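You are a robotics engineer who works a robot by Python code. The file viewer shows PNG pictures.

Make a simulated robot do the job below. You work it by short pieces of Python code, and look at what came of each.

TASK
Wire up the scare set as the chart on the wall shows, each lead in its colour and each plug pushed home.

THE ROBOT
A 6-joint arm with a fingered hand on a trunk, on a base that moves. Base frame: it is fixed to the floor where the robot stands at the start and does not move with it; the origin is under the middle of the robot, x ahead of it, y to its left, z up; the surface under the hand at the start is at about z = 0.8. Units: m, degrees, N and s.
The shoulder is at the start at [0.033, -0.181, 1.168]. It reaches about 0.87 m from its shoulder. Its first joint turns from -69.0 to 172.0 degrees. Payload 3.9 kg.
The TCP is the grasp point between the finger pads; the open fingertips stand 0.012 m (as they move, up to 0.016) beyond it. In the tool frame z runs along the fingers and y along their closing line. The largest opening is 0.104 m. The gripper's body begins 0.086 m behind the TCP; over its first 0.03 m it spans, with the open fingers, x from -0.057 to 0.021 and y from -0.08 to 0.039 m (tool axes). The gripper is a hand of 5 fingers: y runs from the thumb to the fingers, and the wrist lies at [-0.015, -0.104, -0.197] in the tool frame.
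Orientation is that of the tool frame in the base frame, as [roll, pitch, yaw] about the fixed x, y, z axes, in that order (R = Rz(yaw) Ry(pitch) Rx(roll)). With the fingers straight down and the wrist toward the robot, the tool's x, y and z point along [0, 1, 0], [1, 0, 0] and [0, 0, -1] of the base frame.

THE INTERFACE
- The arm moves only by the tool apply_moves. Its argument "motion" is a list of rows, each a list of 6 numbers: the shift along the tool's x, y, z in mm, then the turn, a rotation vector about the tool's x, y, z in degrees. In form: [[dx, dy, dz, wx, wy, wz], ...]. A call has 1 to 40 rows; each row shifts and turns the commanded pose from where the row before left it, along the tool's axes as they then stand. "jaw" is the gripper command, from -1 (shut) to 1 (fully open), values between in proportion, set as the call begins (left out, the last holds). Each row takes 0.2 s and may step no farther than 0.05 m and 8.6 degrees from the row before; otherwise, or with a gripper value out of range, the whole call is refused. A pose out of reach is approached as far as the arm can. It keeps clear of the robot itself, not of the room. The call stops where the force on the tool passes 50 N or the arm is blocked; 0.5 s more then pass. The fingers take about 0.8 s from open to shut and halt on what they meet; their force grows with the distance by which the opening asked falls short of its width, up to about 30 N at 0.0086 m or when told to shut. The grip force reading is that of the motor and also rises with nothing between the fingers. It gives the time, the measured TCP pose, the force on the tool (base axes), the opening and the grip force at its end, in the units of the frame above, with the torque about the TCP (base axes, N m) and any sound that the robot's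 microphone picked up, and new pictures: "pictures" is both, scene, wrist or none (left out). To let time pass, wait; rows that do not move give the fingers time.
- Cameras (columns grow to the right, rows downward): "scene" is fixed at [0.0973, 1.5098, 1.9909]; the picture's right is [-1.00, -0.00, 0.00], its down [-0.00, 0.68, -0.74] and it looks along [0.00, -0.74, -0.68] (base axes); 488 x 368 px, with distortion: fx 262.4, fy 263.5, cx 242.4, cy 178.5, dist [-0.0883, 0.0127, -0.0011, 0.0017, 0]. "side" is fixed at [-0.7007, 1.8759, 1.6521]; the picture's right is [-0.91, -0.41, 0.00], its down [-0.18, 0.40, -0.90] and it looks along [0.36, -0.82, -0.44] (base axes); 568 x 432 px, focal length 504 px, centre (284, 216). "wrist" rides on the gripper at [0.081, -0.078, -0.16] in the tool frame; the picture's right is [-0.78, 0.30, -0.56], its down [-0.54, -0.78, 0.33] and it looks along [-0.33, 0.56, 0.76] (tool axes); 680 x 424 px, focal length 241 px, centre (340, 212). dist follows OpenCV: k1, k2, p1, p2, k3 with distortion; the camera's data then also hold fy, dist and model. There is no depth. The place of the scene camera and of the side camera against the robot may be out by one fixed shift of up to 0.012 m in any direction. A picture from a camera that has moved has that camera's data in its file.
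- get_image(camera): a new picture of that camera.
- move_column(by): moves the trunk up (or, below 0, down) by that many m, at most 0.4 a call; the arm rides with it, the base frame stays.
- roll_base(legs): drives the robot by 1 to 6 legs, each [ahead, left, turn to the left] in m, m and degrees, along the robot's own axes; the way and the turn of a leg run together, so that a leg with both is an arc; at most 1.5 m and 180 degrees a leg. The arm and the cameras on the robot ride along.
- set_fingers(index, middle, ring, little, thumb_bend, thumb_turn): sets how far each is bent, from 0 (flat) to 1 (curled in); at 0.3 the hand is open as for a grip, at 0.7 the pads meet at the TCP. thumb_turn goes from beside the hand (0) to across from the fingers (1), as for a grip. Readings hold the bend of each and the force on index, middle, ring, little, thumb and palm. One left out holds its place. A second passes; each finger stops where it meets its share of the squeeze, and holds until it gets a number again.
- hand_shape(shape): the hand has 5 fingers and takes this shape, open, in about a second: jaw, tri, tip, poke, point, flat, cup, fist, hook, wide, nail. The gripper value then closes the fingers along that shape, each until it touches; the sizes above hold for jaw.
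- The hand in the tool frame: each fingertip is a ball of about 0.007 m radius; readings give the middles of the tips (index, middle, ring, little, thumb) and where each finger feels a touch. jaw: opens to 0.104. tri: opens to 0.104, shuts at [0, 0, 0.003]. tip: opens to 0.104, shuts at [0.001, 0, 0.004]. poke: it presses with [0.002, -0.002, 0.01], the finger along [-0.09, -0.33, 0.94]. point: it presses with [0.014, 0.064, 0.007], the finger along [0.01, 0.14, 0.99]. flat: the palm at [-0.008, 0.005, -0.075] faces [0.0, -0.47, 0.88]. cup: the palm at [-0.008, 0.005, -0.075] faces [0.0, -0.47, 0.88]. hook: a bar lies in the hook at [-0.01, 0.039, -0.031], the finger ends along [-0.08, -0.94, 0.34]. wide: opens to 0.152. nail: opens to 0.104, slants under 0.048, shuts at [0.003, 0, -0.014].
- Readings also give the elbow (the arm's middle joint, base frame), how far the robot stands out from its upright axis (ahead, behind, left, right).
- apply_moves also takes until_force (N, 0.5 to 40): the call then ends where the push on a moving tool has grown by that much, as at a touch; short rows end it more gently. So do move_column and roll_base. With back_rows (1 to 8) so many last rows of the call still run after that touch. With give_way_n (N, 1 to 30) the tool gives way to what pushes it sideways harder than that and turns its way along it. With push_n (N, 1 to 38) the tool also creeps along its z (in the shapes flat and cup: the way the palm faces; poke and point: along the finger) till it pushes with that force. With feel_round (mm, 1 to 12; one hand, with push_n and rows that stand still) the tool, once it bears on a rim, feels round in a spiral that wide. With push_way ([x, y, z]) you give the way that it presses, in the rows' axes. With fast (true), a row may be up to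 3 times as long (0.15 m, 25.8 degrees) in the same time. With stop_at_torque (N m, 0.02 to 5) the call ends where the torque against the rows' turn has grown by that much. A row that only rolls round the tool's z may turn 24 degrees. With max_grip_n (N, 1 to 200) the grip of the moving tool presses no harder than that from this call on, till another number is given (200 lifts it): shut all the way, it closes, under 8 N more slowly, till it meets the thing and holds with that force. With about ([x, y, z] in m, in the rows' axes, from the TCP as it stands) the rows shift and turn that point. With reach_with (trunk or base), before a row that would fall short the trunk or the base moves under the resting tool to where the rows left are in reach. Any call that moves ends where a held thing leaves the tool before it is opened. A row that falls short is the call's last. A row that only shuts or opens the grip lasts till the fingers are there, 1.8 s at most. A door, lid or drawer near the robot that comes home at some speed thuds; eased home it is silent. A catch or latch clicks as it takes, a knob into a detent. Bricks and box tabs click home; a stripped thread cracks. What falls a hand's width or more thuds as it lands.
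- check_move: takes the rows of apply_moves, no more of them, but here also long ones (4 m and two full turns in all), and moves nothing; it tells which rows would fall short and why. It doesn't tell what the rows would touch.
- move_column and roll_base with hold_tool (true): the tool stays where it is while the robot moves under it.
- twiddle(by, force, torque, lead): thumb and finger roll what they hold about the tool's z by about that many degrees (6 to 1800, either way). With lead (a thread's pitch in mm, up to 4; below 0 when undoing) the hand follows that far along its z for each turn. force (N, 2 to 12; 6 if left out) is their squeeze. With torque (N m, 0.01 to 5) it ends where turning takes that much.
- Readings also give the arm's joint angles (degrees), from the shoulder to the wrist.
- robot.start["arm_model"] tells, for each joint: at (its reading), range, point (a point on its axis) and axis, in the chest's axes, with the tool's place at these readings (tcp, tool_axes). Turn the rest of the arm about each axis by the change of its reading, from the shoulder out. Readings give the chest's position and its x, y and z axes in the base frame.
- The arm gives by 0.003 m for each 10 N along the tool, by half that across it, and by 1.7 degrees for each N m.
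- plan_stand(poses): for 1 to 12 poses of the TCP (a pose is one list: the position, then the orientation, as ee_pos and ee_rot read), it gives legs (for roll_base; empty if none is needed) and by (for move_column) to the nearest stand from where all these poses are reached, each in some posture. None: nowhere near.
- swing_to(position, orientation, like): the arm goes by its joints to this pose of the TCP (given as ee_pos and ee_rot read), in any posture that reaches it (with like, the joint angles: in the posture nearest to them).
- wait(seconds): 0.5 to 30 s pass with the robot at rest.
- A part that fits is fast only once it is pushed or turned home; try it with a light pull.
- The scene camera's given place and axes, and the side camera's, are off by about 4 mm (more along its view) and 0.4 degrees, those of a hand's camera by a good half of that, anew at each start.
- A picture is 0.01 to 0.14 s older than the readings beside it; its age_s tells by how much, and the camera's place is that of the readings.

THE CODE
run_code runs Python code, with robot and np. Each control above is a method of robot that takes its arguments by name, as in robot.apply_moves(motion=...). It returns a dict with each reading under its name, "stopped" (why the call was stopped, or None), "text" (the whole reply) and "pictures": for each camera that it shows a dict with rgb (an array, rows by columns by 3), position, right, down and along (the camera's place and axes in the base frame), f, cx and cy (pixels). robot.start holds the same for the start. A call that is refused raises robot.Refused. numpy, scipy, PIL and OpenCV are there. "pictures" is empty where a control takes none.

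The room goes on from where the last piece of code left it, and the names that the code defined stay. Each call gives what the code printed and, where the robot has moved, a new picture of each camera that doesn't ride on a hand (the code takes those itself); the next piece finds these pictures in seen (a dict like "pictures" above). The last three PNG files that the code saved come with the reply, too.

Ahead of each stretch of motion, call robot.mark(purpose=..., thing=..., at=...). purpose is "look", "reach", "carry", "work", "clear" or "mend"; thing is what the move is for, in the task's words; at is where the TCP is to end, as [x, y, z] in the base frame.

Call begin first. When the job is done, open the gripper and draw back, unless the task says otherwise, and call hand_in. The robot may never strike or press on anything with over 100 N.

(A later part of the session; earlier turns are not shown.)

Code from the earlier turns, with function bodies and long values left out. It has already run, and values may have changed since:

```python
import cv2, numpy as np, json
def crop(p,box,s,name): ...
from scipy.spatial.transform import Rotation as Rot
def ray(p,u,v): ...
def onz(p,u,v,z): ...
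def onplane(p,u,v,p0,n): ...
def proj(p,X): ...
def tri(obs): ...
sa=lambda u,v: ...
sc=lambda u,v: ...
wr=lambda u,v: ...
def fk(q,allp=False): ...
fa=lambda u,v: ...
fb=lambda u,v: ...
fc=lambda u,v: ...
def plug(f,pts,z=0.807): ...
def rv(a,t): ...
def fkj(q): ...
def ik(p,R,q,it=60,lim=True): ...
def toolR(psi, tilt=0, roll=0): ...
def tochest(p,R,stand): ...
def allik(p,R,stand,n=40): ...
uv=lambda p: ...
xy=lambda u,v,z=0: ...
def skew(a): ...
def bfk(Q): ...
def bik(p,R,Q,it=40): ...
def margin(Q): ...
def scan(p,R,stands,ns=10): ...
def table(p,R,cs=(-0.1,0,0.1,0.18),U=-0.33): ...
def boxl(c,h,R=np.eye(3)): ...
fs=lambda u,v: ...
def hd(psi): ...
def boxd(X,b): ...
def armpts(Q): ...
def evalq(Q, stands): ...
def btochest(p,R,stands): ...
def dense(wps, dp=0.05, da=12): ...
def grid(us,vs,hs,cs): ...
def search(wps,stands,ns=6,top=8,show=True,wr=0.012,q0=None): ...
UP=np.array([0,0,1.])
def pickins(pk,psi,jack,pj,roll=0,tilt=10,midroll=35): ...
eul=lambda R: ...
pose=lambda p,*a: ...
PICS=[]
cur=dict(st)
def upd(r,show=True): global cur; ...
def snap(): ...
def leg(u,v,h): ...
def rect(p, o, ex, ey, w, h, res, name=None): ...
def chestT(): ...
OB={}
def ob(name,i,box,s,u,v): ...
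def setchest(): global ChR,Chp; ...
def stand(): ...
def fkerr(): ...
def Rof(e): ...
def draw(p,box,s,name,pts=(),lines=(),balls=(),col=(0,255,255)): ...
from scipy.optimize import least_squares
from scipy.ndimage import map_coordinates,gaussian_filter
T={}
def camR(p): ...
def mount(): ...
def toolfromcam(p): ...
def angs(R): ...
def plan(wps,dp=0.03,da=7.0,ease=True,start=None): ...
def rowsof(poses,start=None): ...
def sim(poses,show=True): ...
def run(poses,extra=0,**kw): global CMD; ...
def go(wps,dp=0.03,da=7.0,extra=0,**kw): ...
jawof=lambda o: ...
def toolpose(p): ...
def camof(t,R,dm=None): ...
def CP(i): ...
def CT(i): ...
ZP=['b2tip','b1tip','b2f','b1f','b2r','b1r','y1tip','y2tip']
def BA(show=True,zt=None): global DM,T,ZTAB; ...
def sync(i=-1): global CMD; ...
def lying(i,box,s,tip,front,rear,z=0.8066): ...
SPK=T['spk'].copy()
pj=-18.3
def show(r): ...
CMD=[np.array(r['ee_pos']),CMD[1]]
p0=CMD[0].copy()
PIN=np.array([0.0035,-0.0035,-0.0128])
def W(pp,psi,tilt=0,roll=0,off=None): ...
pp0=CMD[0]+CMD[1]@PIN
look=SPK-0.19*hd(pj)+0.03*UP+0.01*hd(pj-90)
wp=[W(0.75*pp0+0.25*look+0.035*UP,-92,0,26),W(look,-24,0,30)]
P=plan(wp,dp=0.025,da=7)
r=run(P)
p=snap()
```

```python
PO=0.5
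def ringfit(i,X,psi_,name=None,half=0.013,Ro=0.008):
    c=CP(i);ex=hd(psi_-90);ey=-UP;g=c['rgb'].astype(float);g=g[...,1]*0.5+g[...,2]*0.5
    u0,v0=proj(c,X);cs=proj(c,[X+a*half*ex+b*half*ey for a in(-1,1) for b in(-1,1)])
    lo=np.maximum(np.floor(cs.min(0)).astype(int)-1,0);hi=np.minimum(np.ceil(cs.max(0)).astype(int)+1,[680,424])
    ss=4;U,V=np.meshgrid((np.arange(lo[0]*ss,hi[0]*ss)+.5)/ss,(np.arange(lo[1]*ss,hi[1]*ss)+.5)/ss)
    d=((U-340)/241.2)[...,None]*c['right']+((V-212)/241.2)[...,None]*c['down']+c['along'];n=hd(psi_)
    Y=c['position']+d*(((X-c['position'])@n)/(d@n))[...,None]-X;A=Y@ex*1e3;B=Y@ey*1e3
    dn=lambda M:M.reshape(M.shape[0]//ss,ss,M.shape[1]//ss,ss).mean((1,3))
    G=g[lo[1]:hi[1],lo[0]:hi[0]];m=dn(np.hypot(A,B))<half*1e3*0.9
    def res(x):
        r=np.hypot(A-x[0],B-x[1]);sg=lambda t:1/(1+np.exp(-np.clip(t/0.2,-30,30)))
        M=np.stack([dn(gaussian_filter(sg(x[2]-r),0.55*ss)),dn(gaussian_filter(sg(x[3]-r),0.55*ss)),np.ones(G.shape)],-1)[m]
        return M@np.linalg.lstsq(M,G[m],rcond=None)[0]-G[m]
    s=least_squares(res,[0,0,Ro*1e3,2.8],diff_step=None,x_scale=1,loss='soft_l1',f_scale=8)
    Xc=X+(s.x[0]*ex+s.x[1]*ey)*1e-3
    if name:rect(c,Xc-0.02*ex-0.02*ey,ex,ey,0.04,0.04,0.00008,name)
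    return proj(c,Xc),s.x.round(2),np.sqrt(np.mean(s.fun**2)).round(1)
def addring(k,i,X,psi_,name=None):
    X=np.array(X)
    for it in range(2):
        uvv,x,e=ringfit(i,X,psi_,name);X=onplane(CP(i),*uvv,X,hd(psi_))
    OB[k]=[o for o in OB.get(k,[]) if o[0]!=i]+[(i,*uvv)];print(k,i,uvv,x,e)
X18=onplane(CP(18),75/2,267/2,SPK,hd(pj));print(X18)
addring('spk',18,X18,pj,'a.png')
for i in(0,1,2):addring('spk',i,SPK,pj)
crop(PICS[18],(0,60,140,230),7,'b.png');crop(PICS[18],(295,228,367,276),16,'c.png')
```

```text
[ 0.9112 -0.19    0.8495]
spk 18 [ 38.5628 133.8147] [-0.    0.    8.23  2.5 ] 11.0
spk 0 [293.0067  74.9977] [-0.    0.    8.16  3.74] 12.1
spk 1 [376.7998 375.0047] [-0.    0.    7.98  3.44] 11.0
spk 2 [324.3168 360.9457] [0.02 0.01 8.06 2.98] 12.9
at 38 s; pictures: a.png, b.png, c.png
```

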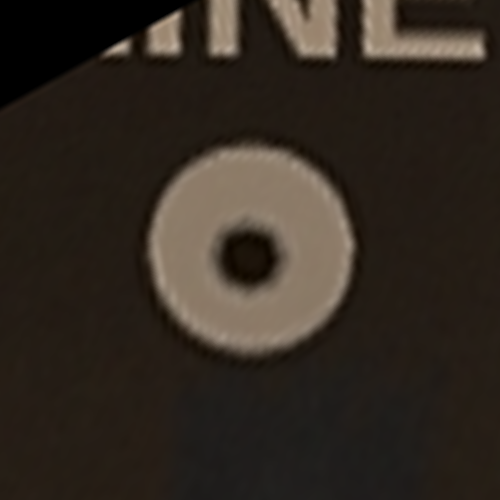

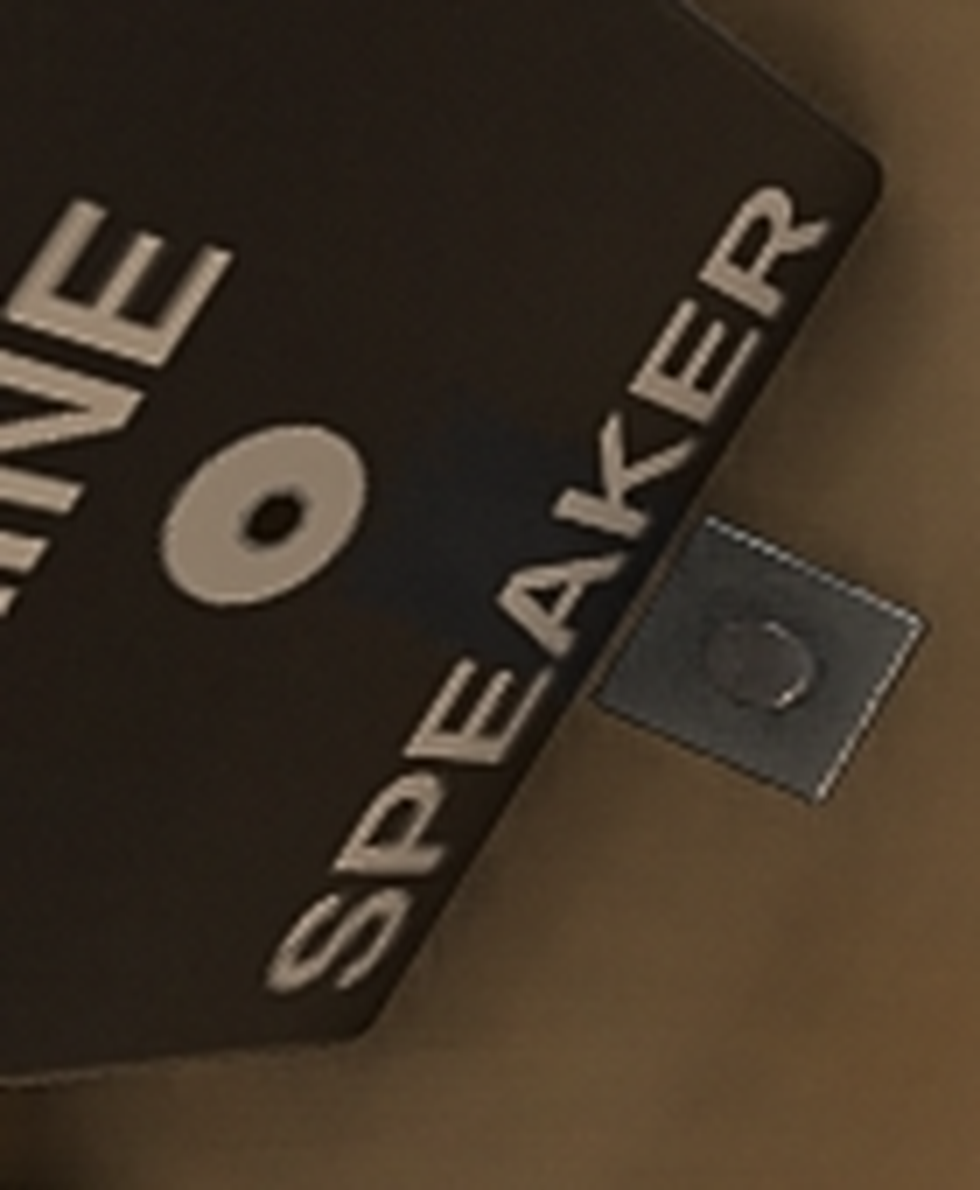

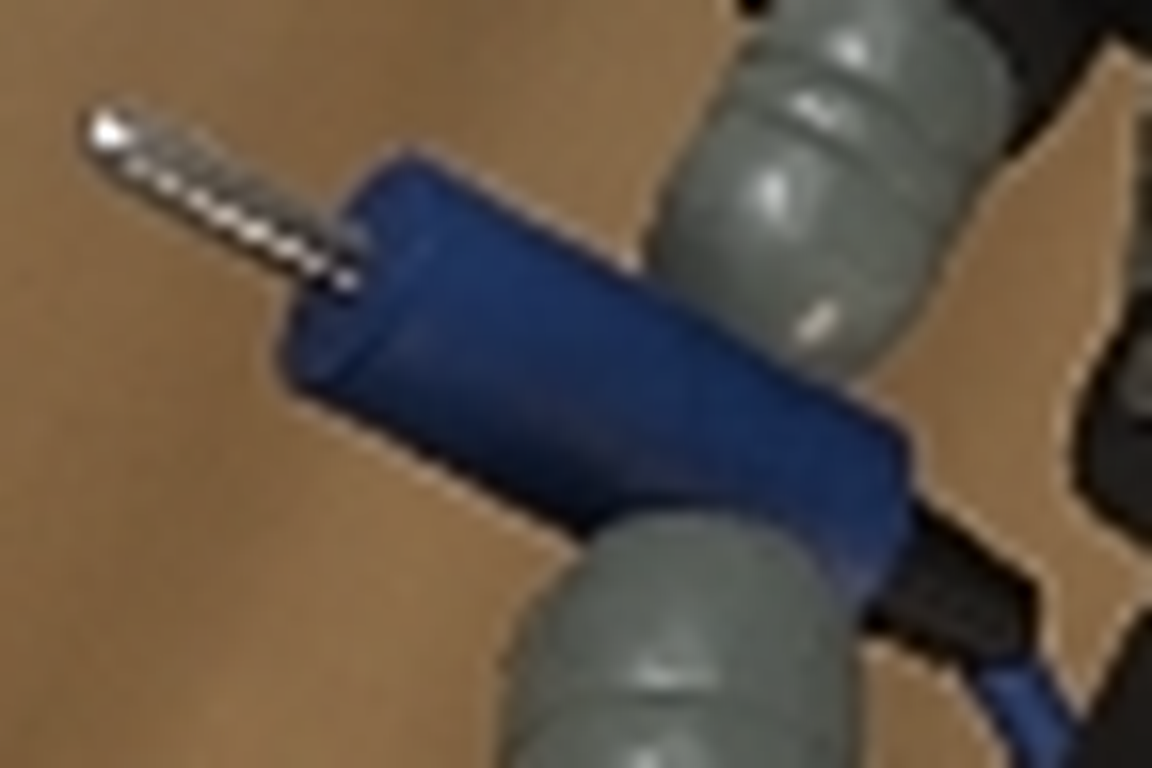

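```python
OB['spk']=[o for o in OB['spk'] if o[0]!=18]+[(18,274/7,60+521/7)]
ob('spkBL',18,(0,60),7,368,1040);ob('spkBR',18,(0,60),7,892,172)
# blue plug as it lay for the nail pinch
for i,box,s,a,b,c in[(13,(260,170),7,(180,513),(281,571),(466,676)),(14,(280,190),8,(180,341),(305,414),(541,558)),(15,(280,190),8,(202,324),(333,403),(571,558))]:
    for k,q in zip(('n_tip','n_f','n_r'),(a,b,c)):ob(k,i,box,s,*q)
ZP+=['n_tip','n_f','n_r']
BA(show=['spk','spkBL','spkBR','n_tip','n_f','n_r'],zt=(0.7999,0.0005))
print(np.linalg.norm(T['n_tip']-T['n_f']),np.linalg.norm(T['n_r']-T['n_f']));d=T['spkBL']-T['spkBR'];print('face',np.degrees(np.arctan2(d[1],d[0]))-90)
def plugfit(i,box,s,side,front,rear,tip,prior,name='c.png',sd=(0.0004,0.0005),d0=(0,0),sda=3.0):
    c=CT(i);f=lambda q:ray(c,box[0]+q[0]/s,box[1]+q[1]/s)
    def model(x):
        d=np.array([1,np.tan(np.radians(x[3])),np.tan(np.radians(x[4]))]);d/=np.linalg.norm(d);return x[:3]*1e-3,d,x[5]*1e-3
    def res(x):
        A,d,r=model(x);R=[]
        for q in side:
            o,v=f(q);n=np.cross(v,d);R.append((abs((A-o)@n)/np.linalg.norm(n)-r)/0.00015)
        for qs,C in((front,A),(rear,A-0.028*d)):
            e1=np.cross(d,[0,0,1]);e1/=np.linalg.norm(e1);e2=np.cross(d,e1);t=np.linspace(0,2*np.pi,1440)[:,None]
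            E=proj(c,C+r*(np.cos(t)*e1+np.sin(t)*e2))
            for q in qs:R.append(np.linalg.norm(E-[box[0]+q[0]/s,box[1]+q[1]/s],axis=1).min()/0.35)
        R+=list((proj(c,A+0.0137*d)-[box[0]+tip[0]/s,box[1]+tip[1]/s])/0.35)
        Pn=A+d*(prior[0]-A[0])/d[0];R+=[(Pn[1]-prior[1])/sd[0],(Pn[2]-prior[2])/sd[1],(r-0.006)/0.0002,(x[3]-d0[0])/sda,(x[4]-d0[1])/sda]
        return np.array(R)
    so=least_squares(res,[prior[0]*1e3+20,prior[1]*1e3,prior[2]*1e3,d0[0],d0[1],6],diff_step=None,x_scale=1,method='lm')
    A,d,r=model(so.x);sdv=np.sqrt(np.diag(np.linalg.inv(so.jac.T@so.jac)))
    print('front',so.x[:3].round(1),'yaw,pitch',so.x[3:5].round(1),'r',so.x[5].round(2),'sd',sdv.round(1),'cost',round(so.cost,1),'tip',((A+0.014*d)*1e3).round(1))
    drawplug(c,box,s,A,d,name);return A,d
def drawplug(c,box,s,A,d,name,r=0.006):
    e1=np.cross(d,A-c['position']);e1/=np.linalg.norm(e1);e2=np.cross(d,e1);t=np.linspace(0,2*np.pi,40)[:,None]
    circ=lambda C,r:C+r*(np.cos(t)*e1+np.sin(t)*e2)
    draw(c,box,s,name,lines=[circ(A,r),circ(A-0.028*d,r),circ(A-0.038*d,0.003),[A+r*e1,A-0.028*d+r*e1],[A-r*e1,A-0.028*d-r*e1],[A,A+0.014*d]],balls=[(A+0.01225*d,0.00175)])
BX=(295,228,367,276)
A,d=plugfit(18,BX,16,[(440,163),(640,285),(880,418),(310,397),(440,466),(580,540)],[(345,205),(375,170),(290,310),(279,355),(410,275),(355,358)],[(913,470),(905,535),(867,598)],(90,122),(0.003,-0.003,-0.013))
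t,R=toolpose(PICS[16]);print('on bench',[R.T@(onz(CP(16),280+u/8,190+v/8,0.8059)-t) for u,v in[(163,361),(298,437),(553,567)]])
```

```text
cost 11.9 n 73 mount mm [ 0.8 -1.8  1.5] deg [-0.1   0.01 -0.07] sd [0.5 0.6 0.9] table 0.8001 0.4
spk [ 0.9108 -0.1898  0.849 ] [0.9 0.6 1.4] [(0, 0.0, -0.0), (1, 0.1, 0.0), (2, -0.1, -0.1), (18, 0.0, -0.0)]
spkBL [ 0.9293 -0.1397  0.8001] [1.  0.9 1. ] [(0, -0.8, -0.1), (1, -0.3, 0.5), (18, -0.2, -0.1)]
spkBR [ 0.8948 -0.2418  0.8003] [1.  0.9 1.1] [(0, -0.3, 0.9), (1, 0.2, 0.0), (18, -0.1, 0.1)]
n_tip [ 0.5845 -0.2009  0.8061] [0.4 0.5 0.7] [(13, -0.0, 0.1), (14, -0.1, -0.3), (15, 0.1, 0.2)]
n_f [ 0.5926 -0.1894  0.8061] [0.4 0.6 0.7] [(13, -0.1, -0.3), (14, 0.1, 0.1), (15, -0.1, 0.2)]
n_r [ 0.6092 -0.1664  0.8061] [0.4 0.7 0.7] [(13, 0.2, 0.1), (14, -0.2, 0.3), (15, -0.0, -0.4)]
0.014078437805813863 0.028340010046806034
face -18.6634374984867
front [ 23.6  -5.  -12.8] yaw,pitch [-3.3 -2. ] r 5.74 sd [0.2 0.3 0.6 0.5 0.9 0.1] cost 9.0 tip [ 37.6  -5.8 -13.3]
on bench [array([ 0.0377, -0.0054, -0.0129]), array([ 0.0236, -0.0048, -0.0128]), array([-0.0052, -0.0026, -0.0126])]
at 38 s; pictures: c.png
```

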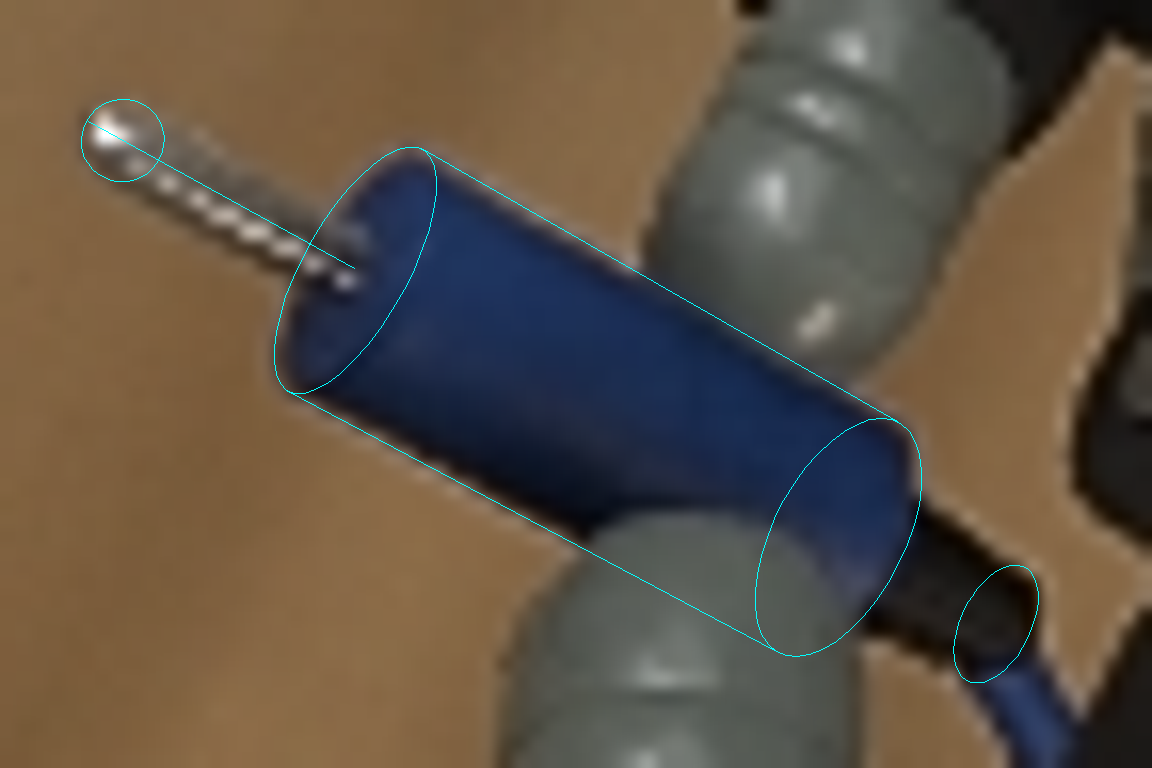

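```python
def setplug(tip,yaw,pitch):
    global TIP,DD,RP
    TIP=np.array(tip)*1e-3;DD=np.array([1,np.tan(np.radians(yaw)),np.tan(np.radians(pitch))]);DD/=np.linalg.norm(DD)
    RP=Rot.align_vectors([DD],[[1,0,0]])[0].as_matrix()
def WT(tip,psi,pitch=0,roll=30):
    # waypoint that puts the pin's tip there, the plug's axis along psi, raised by pitch
    R=(Rot.from_euler('z',psi,degrees=True)*Rot.from_euler('y',-pitch,degrees=True)).as_matrix()@toolR(0,0,roll)@RP.T
    return (np.array(tip)-R@TIP,*angs(R))
def tipnow(J,pj,i=None):
    t,R=(np.array(cur['ee_pos']),Rof(cur['ee_rot'])) if i is None else (PICS[i].get('pose',None) or toolpose(PICS[i]))
    e=t+R@TIP-J;F=np.array(cur.get('mean force',None) or cur['contact_force']);a=R@DD
    print('  tip vs jack: depth %.1f left %.1f up %.1f | axis yaw %.1f pitch %.1f | F along %.1f left %.1f up %.1f'%(e@hd(pj)*1e3,e@hd(pj+90)*1e3,e[2]*1e3,np.degrees(np.arctan2(a[1],a[0]))-pj,np.degrees(np.arcsin(a[2])),F@hd(pj),F@hd(pj+90),F[2]))
    return e
setplug([37.6,-5.7,-13.1],-3.5,-1.2)
SPK=T['spk'].copy();pj=-18.5
t,R=PICS[18]['pose'];print('off',t-CMD[0],toolpose(PICS[17])[0]-(p0+0.032*UP));sync(18)
r=go([WT(SPK-0.075*hd(pj),pj,1.5,32)],dp=0.02,extra=1);show(r)
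p=snap();tipnow(SPK,pj,-1);crop(p,(150,120,400,320),5,'a.png');drawplug(CT(-1),BX,16,TIP-0.014*DD,DD,'c.png')
```

```text
off [-0.0005 -0.0015 -0.0022] [-0.0002  0.0002 -0.0016]
rows 6 min margin,sv,room,own [27.3019  0.0873  0.0685  0.1316] max step 5.4 end [   8.   48.   63. -134.   84.  -47.]
t 39.8 stop None pos [0.8067, -0.1513, 0.8366] rot [-148.0, 0.9, -21.0] F [0.2, -0.2, -0.4] T [0.02, 0.01, 0.01] open 0.0069 grip 5.6 q [7.1, 48.2, 0.0, 64.4, -134.4, 84.0, -45.9] 
  meas-cmd mm [ 1.8 -0.7  0.8] angs [-21.6  -1.1  32. ] tips [[0.0037, 0.0075, -0.0144], [-0.0091, -0.0032, -0.0572], [0.0024, -0.0137, -0.0148]] ff [5.1, 0.0, 0.0, 0.1, 4.9, 0.0]
{'finger forces': [5.1, 0.0, 0.0, 0.1, 4.9, 0.0], 'touch': [[0.0036, 0.002, -0.0133], None, None, None, [0.0021, -0.0092, -0.0137]], 'mean force': None, 'bend': [0.75, 0.99, 1.0, 1.0, 0.5, 1.0]} [[0.0037, 0.0075, -0.0144], [0.0024, -0.0137, -0.0148]]
pic 19
  tip vs jack: depth -73.5 left -1.5 up 0.9 | axis yaw -0.1 pitch 2.0 | F along 0.3 left -0.1 up -0.4
at 40 s; pictures: scene, side, a.png, c.png
```

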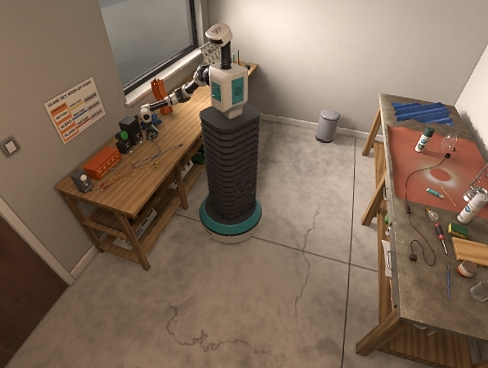

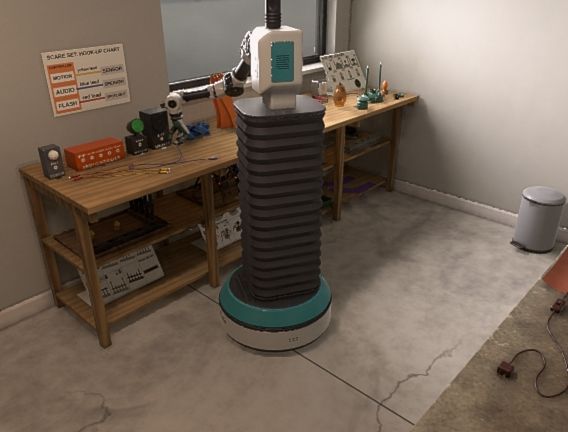

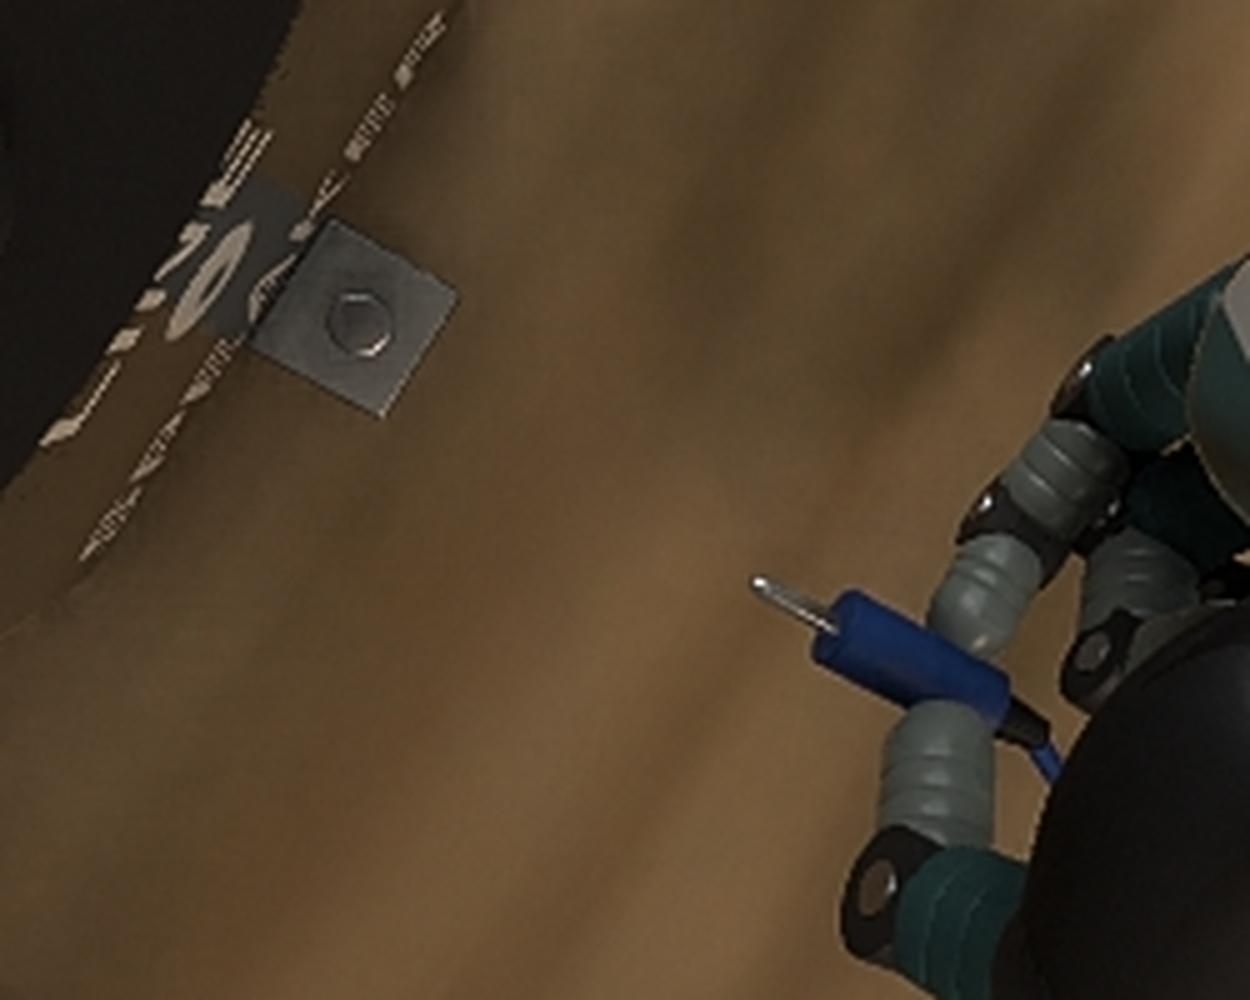

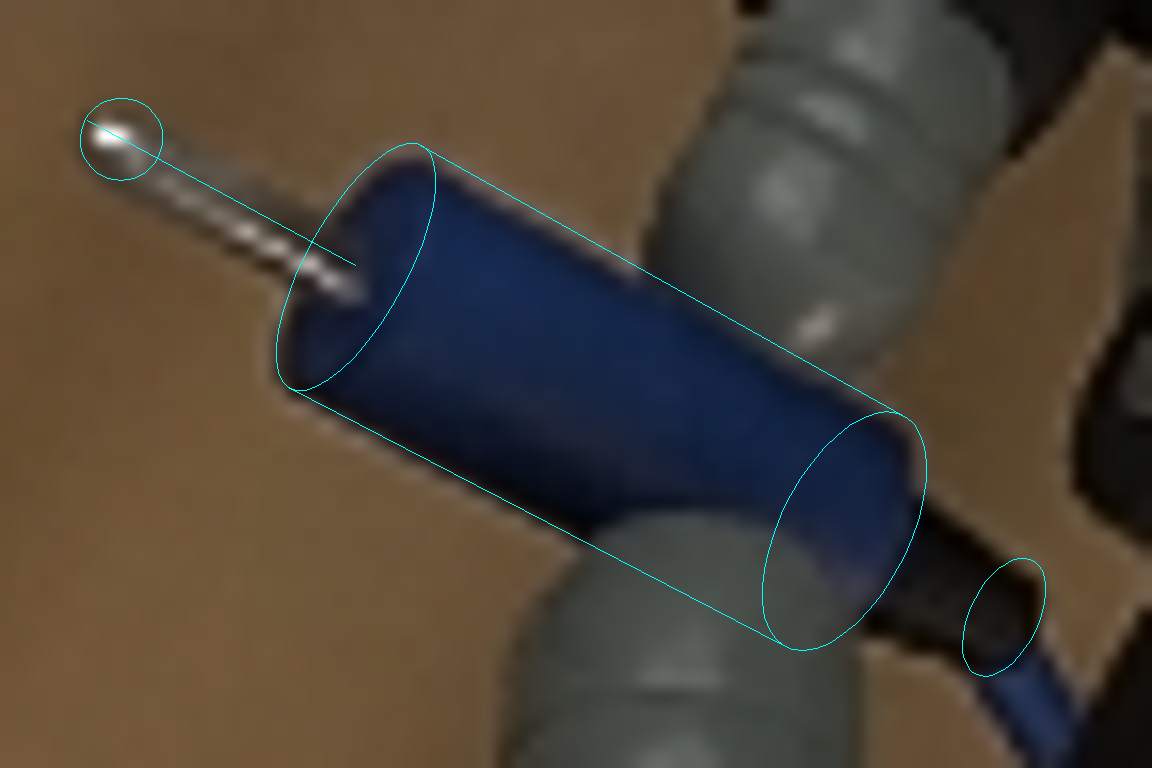

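```python
crop(PICS[19],(178,158,208,194),24,'a.png')
print(proj(CP(19),SPK))
ob('spk',19,(150,120),5,213,283)
ob('tabA',18,(0,60),7,930,624);ob('tabB',18,(0,60),7,820,803);ob('tabA',19,(150,120),5,460,295);ob('tabB',19,(150,120),5,383,418)
BA(show=['spk','tabA','tabB'],zt=(0.7999,0.0005))
SPK=T['spk'].copy();tipnow(SPK,pj,19);print(PICS[19]['pose'][0]-CMD[0])
```

```text
[190.7452 178.5773]
cost 14.1 n 77 mount mm [ 0.5 -1.9  1.4] deg [-0.16  0.06 -0.03] sd [0.5 0.6 0.9] table 0.8 0.4
spk [ 0.9104 -0.1905  0.8492] [0.6 0.5 1.1] [(0, 0.1, 0.0), (1, 0.1, 0.1), (2, -0.1, -0.1), (18, 0.1, -0.1), (19, -0.1, 0.1)]
tabA [ 0.8865 -0.1946  0.799 ] [0.6 0.5 1.7] [(18, -0.0, 0.0), (19, 0.0, -0.0)]
tabB [ 0.8937 -0.1727  0.8005] [0.6 0.5 1.6] [(18, 0.0, -0.1), (19, -0.0, 0.1)]
  tip vs jack: depth -73.3 left -0.2 up 0.8 | axis yaw -0.0 pitch 2.0 | F along 0.3 left -0.1 up -0.4
[ 0.0013 -0.0014  0.0007]
at 40 s; pictures: a.png
```

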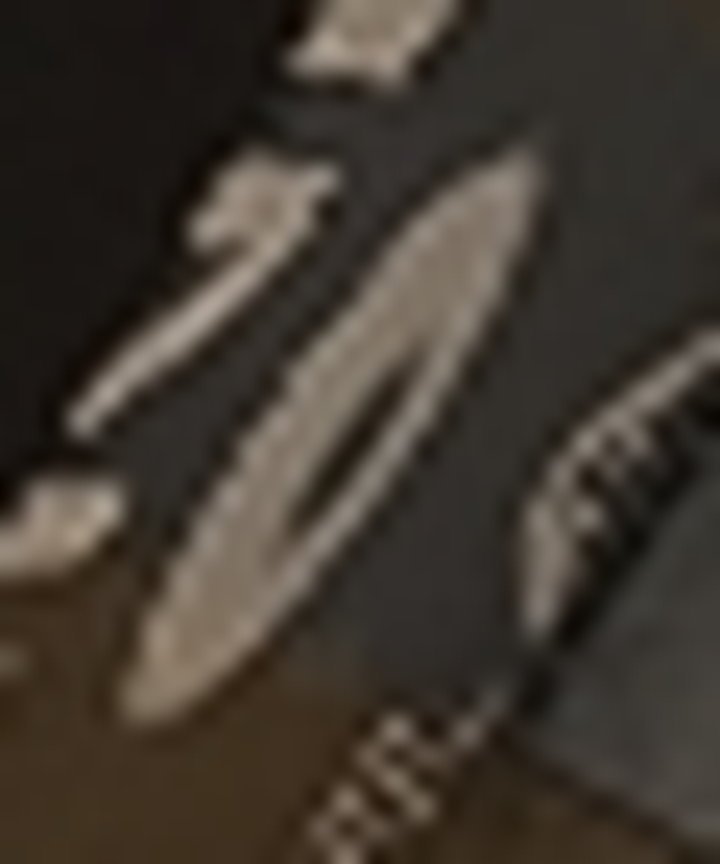

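```python
sync(19)
robot.mark(purpose='work',thing='blue plug into the speaker jack',at=WT(SPK+0.014*hd(pj),pj,1.5,32)[0].tolist())
r=go([WT(SPK-0.006*hd(pj),pj,1.5,32)],dp=0.016,extra=2);show(r)
p=snap();tipnow(SPK,pj);tipnow(SPK,pj,-1);crop(p,(220,170,420,320),6,'a.png')
```

```text
rows 6 min margin,sv,room,own [22.7631  0.0595  0.0185  0.1281] max step 5.5 end [  24.   46.   40. -141.   80.  -61.]
t 42.4 stop None pos [0.87, -0.1712, 0.8349] rot [-148.0, 1.7, -20.5] F [-1.0, -0.4, 0.6] T [-0.01, -0.02, -0.05] open 0.0069 grip 4.6 q [23.5, 46.0, 0.0, 40.7, -141.3, 80.8, -60.9] 
  meas-cmd mm [ 0.   1.9 -1.1] angs [-21.6  -2.   32. ] tips [[0.0037, 0.0075, -0.0144], [-0.0091, -0.0032, -0.0572], [0.0024, -0.0137, -0.0148]] ff [4.7, 0.0, 0.0, 0.0, 4.5, 0.1]
{'finger forces': [4.7, 0.0, 0.0, 0.0, 4.5, 0.1], 'touch': [[0.0044, 0.0021, -0.013], None, None, None, [0.0029, -0.0093, -0.0141]], 'mean force': [0.13, -0.01, -0.07], 'bend': [0.75, 0.99, 1.0, 1.0, 0.5, 1.0]} [[0.0037, 0.0075, -0.0144], [0.0024, -0.0137, -0.0148]]
pic 20
  tip vs jack: depth -6.5 left 2.1 up -1.3 | axis yaw 0.3 pitch 1.2 | F along 0.1 left 0.0 up -0.1
  tip vs jack: depth -6.7 left 0.8 up -0.9 | axis yaw 0.3 pitch 1.3 | F along 0.1 left 0.0 up -0.1
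at 42 s; pictures: scene, side, a.png
```

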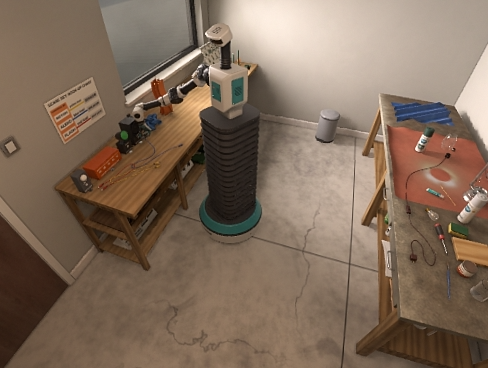

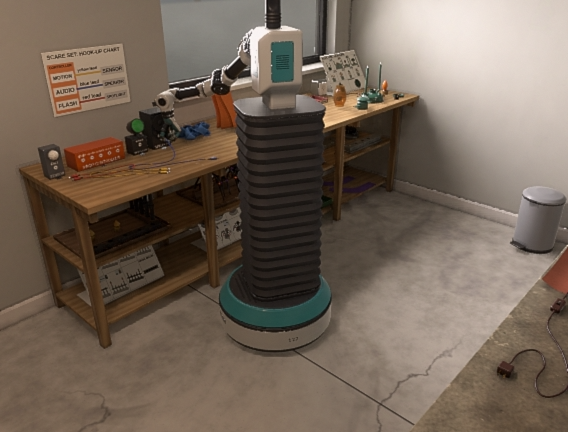

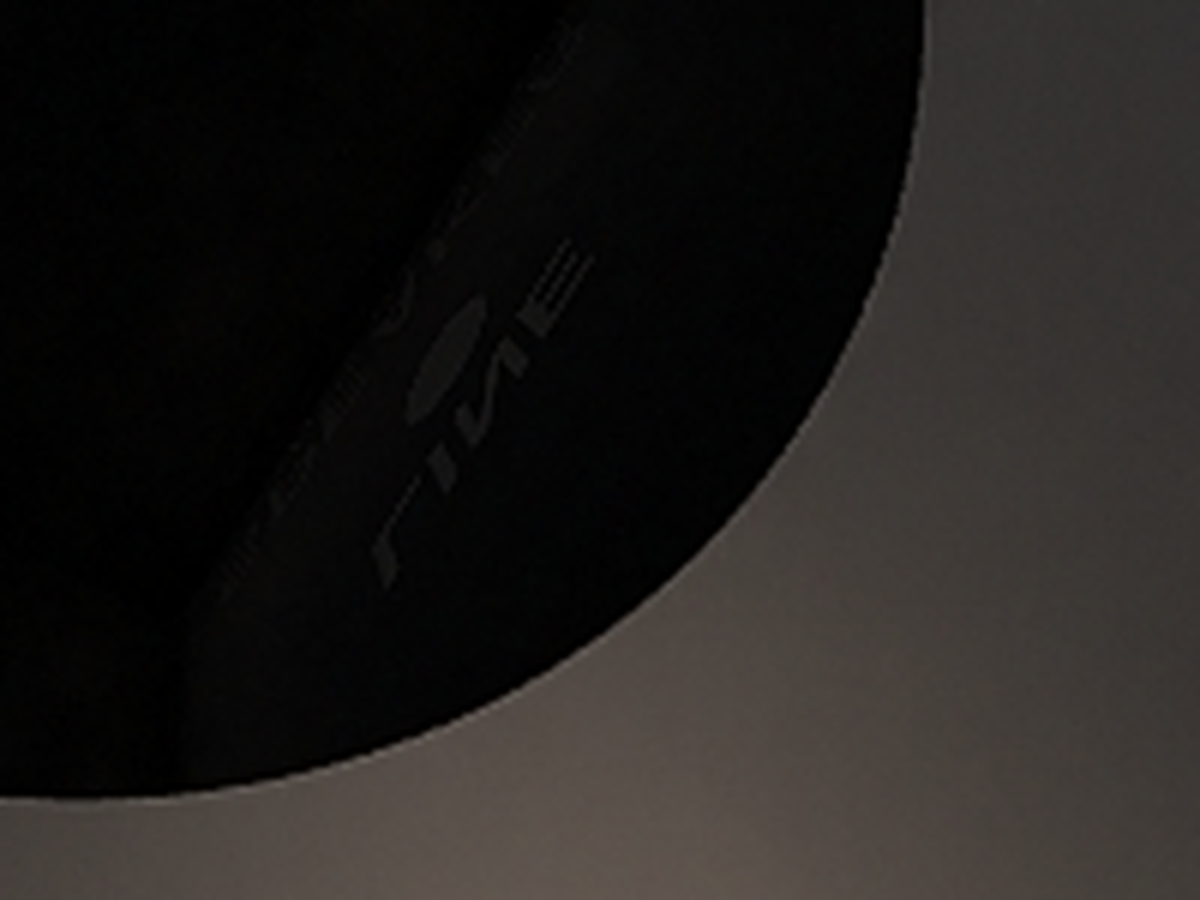

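```python
c=CP(20);ob('spk',20,(220,170),6,447,360)
dlt=proj(c,SPK+0.001*hd(pj))-proj(c,SPK);i,u,v=OB['spk'][-1];OB['spk'][-1]=(i,u-dlt[0],v-dlt[1]);print(proj(c,SPK),OB['spk'][-1])
BA(show=['spk'],zt=(0.7999,0.0005));SPK=T['spk'].copy();e=tipnow(SPK,pj,20)
sync(20);print('prev cmd->',CMD[0])
def feed(J,pj,d0,d1,pitch,roll,step=0.0015,corr=(0,0)):
    J=J+corr[0]*1e-3*hd(pj+90)+corr[1]*1e-3*UP
    n=max(1,int(round(abs(d1-d0)/step)));P=[]
    for dd in np.linspace(d0,d1,n+1)[1:]:
        w=WT(J+dd*hd(pj),pj,pitch,roll);P.append((w[0],toolR(*w[1:])))
    return P
P=feed(SPK,pj,-0.006,0.009,1.5,32);sim(P)
r=run(P,until_force=2.0);show(r);tipnow(SPK,pj)
```

```text
[293.0178 230.113 ] (20, np.float64(295.78182528083414), np.float64(230.7086974714027))
cost 16.8 n 79 mount mm [ 0.4 -1.9  1.5] deg [-0.2  0.1  0. ] sd [0.5 0.6 0.9] table 0.8001 0.4
spk [ 0.9094 -0.1906  0.8505] [0.5 0.5 0.9] [(0, 0.1, -0.2), (1, 0.2, 0.2), (2, -0.1, -0.0), (18, 0.1, -0.1), (19, 0.1, 0.2), (20, -0.2, -0.0)]
  tip vs jack: depth -5.4 left 1.4 up -2.3 | axis yaw 0.3 pitch 1.3 | F along 0.1 left 0.0 up -0.1
prev cmd-> [ 0.8699 -0.1723  0.8352]
rows 10 min margin,sv,room,own [20.3448  0.0487  0.0058  0.1272] max step 1.1 end [  29.   46.   33. -144.   78.  -65.]
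t 44.8 stop stopped in row 10: the force on the tool changed by as much as was asked; the commanded pose now lies on the row's line, as far along as the tool got pos [0.8806, -0.1745, 0.8387] rot [-148.0, 1.7, -20.7] F [-0.9, -0.2, -1.2] T [0.01, 0.03, 0.0] open 0.0068 grip 4.4 q [26.3, 46.0, 0.0, 36.9, -142.5, 80.2, -62.7] 
  meas-cmd mm [-2.7  3.5  1.4] angs [-21.8  -2.   32. ] tips [[0.0037, 0.0075, -0.0144], [-0.0091, -0.0032, -0.0572], [0.0024, -0.0137, -0.0148]] ff [4.9, 0.0, 0.1, 0.0, 4.3, 0.0]
{'finger forces': [4.9, 0.0, 0.1, 0.0, 4.3, 0.0], 'touch': [[0.004, 0.0018, -0.0128], None, None, None, [0.0018, -0.0098, -0.0131]], 'mean force': None, 'bend': [0.75, 0.99, 1.0, 1.0, 0.5, 1.0]} [[0.0037, 0.0075, -0.0144], [0.0024, -0.0137, -0.0148]]
  tip vs jack: depth 5.5 left 2.5 up 1.2 | axis yaw 0.1 pitch 1.2 | F along -0.8 left -0.5 up -1.2
at 45 s; pictures: scene, side
```

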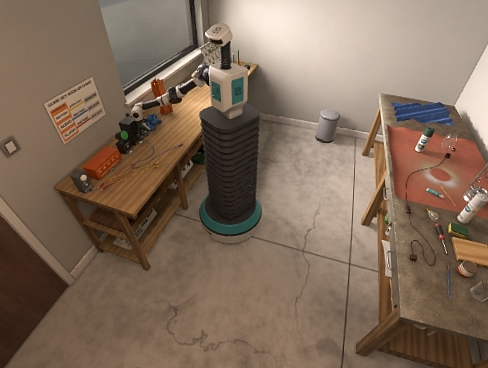

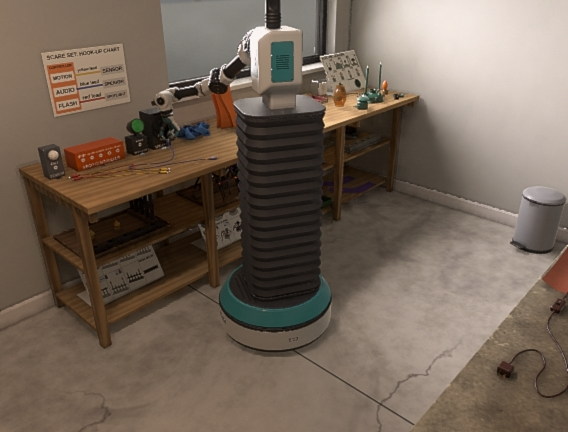

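```python
def bright(p,box,s,name,gain=5):
    im=np.clip(p['rgb'].astype(float)*gain,0,255).astype(np.uint8);crop(im,box,s,name)
p=snap();tipnow(SPK,pj,-1);print(proj(CP(-1),SPK),proj(CT(-1),TIP))
bright(p,(275,205,345,270),14,'a.png')
s_=robot.get_image(camera='side')['pictures']['side'];crop(s_,(135,85,205,165),12,'b.png')
```

```text
pic 21
  tip vs jack: depth 4.7 left 1.8 up 1.3 | axis yaw 0.1 pitch 1.2 | F along -0.8 left -0.5 up -1.2
[307.3648 235.8911] [300.6744 235.3964]
at 45 s; pictures: a.png, b.png
```

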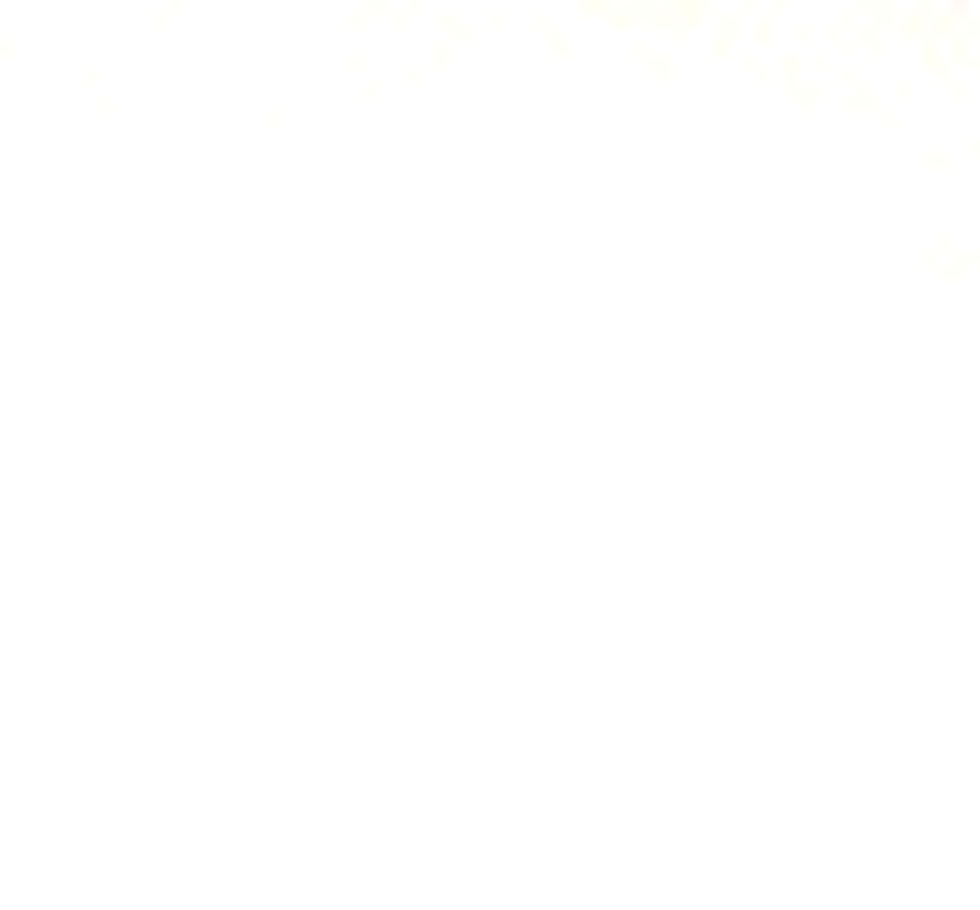

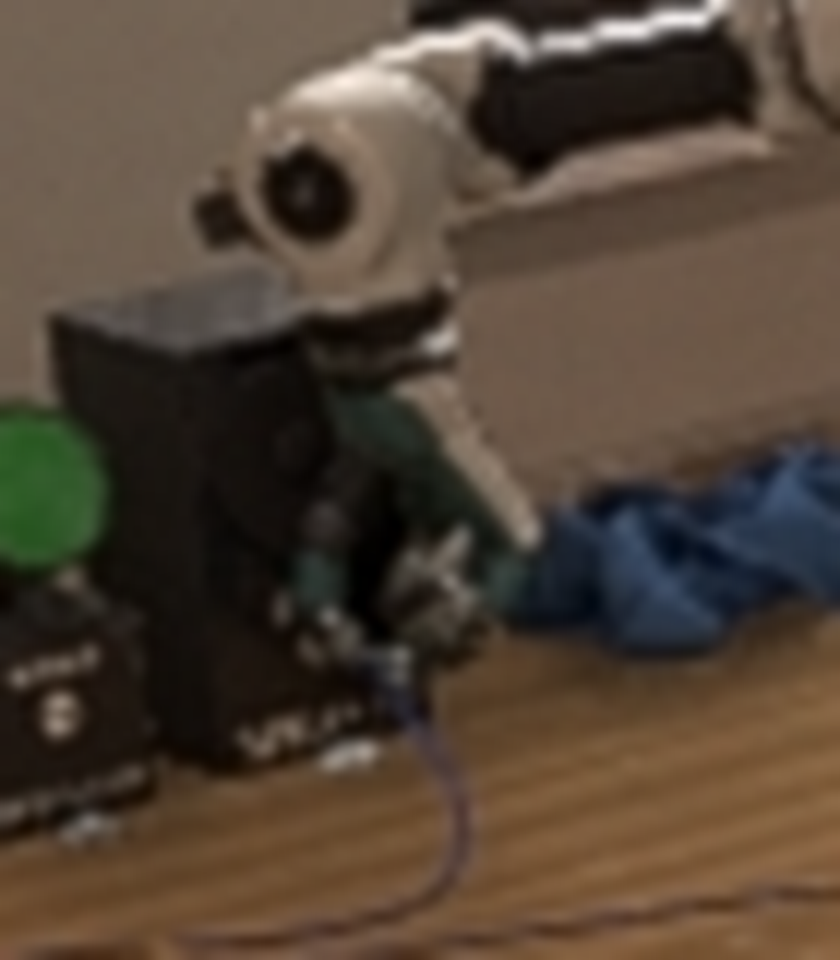

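```python
def rel(steps,pivot=None):
    # steps: (shift in base frame, turn about the tool's y in degrees), cumulative, about the pinch
    pv=PIN if pivot is None else pivot;p,R=CMD;c=p+R@pv;P=[]
    for dx,a in steps:
        R1=R@Rot.from_euler('y',a,degrees=True).as_matrix();P.append((c+dx-R1@pv,R1))
    return P
def pinchdepth(J,pj,L):
    t,R=np.array(cur['ee_pos']),Rof(cur['ee_rot']);e=t+R@PIN-J;F=np.array(cur.get('mean force',None) or cur['contact_force'])
    print('  by the pinch: depth %.1f left %.1f up %.1f | F along %.1f left %.1f up %.1f'%((e@hd(pj)+L)*1e3,e@hd(pj+90)*1e3,e[2]*1e3,F@hd(pj),F@hd(pj+90),F[2]))
PIN=TIP-0.0345*DD;print(PIN);pinchdepth(SPK,pj,0.0345)
n=hd(pj);lf=hd(pj+90)
P=rel([(0.001*k*n-0.0012*lf*min(k/2,1)-0.0005*UP*min(k/2,1),1.0*k) for k in range(1,7)])
print(angs(P[-1][1]));sim(P)
r=run(P,until_force=5.0);show(r);pinchdepth(SPK,pj,0.0345)
```

```text
[ 0.0032 -0.0036 -0.0124]
  by the pinch: depth 5.5 left 2.4 up 0.5 | F along -0.8 left -0.5 up -1.2
[-21.762    3.9956  31.9842]
rows 6 min margin,sv,room,own [20.049   0.0527  0.0099  0.1272] max step 1.7 end [  24.   46.   40. -144.   77.  -57.]
t 46.4 stop None pos [0.8832, -0.1783, 0.8378] rot [-148.2, -3.8, -23.9] F [-4.6, 0.6, 0.2] T [0.0, -0.04, -0.01] open 0.0058 grip 4.8 q [22.0, 46.3, 0.0, 43.4, -143.5, 77.6, -55.0] 
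  meas-cmd mm [-4.  -0.4 -0.1] angs [-21.5   4.5  31.7] tips [[0.0042, 0.0072, -0.0133], [-0.0091, -0.0032, -0.0572], [0.0008, -0.0142, -0.0164]] ff [4.6, 0.0, 0.1, 0.0, 5.0, 0.0]
{'finger forces': [4.6, 0.0, 0.1, 0.0, 5.0, 0.0], 'touch': [[0.0026, 0.003, -0.0121], None, None, None, [0.0023, -0.0084, -0.0132]], 'mean force': None, 'bend': [0.75, 0.99, 1.0, 1.0, 0.5, 1.0]} [[0.0042, 0.0072, -0.0133], [0.0008, -0.0142, -0.0164]]
  by the pinch: depth 7.7 left -0.4 up -0.1 | F along -4.6 left -0.9 up 0.2
at 46 s; pictures: scene, side
```

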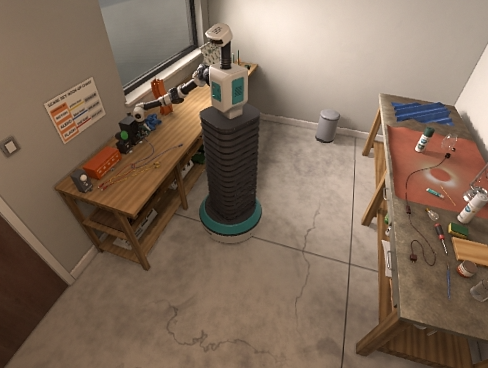

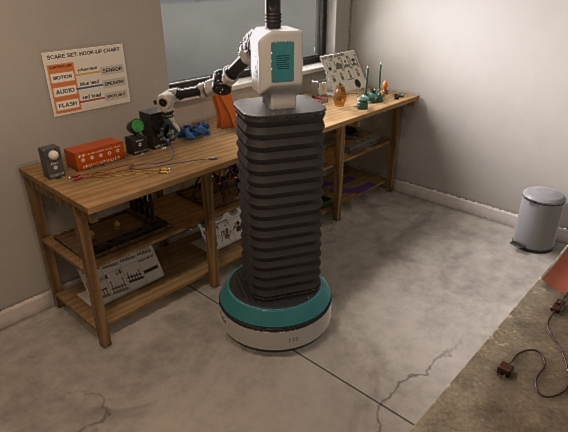

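```python
r=upd(robot.apply_moves(motion=[[0]*6]*3,jaw=-1,max_grip_n=11));show(r);pinchdepth(SPK,pj,0.0345)
p=snap();crop(p,(200,130,480,370),4,'a.png')
print([k for k in r.keys()])
```

```text
t 47.2 stop None pos [0.8835, -0.1779, 0.838] rot [-148.2, -3.9, -23.9] F [-4.5, 2.1, 0.5] T [-0.01, -0.08, -0.01] open 0.0042 grip 11.5 q [22.0, 46.3, 0.0, 43.4, -143.5, 77.6, -55.0] 
{'finger forces': [10.6, 0.0, 0.1, 0.1, 12.3, 0.1], 'touch': [[0.0017, 0.0028, -0.0103], None, None, None, [0.003, -0.0082, -0.012]], 'mean force': [-4.15, 1.58, -0.11], 'bend': [0.75, 1.0, 1.0, 1.0, 0.5, 1.0]} [[0.0042, 0.0072, -0.0133], [0.0007, -0.0129, -0.0147]]
  by the pinch: depth 7.9 left 0.1 up 0.1 | F along -4.4 left 0.2 up -0.1
pic 22
['stopped', 'text', 'time_s', 'ee_pos', 'ee_rot', 'contact_force', 'mean force', 'wrist_torque', 'opening', 'grip_force', 'shape', 'bend', 'finger forces', 'fingertips', 'touch', 'joint angles', 'elbow', "joints allow a turn about the tool's z of", 'trunk travel left (down, up)', 'robot x, y, heading', 'stands out', 'chest position', 'chest axes', 'pictures']
at 47 s; pictures: scene, side, a.png
```

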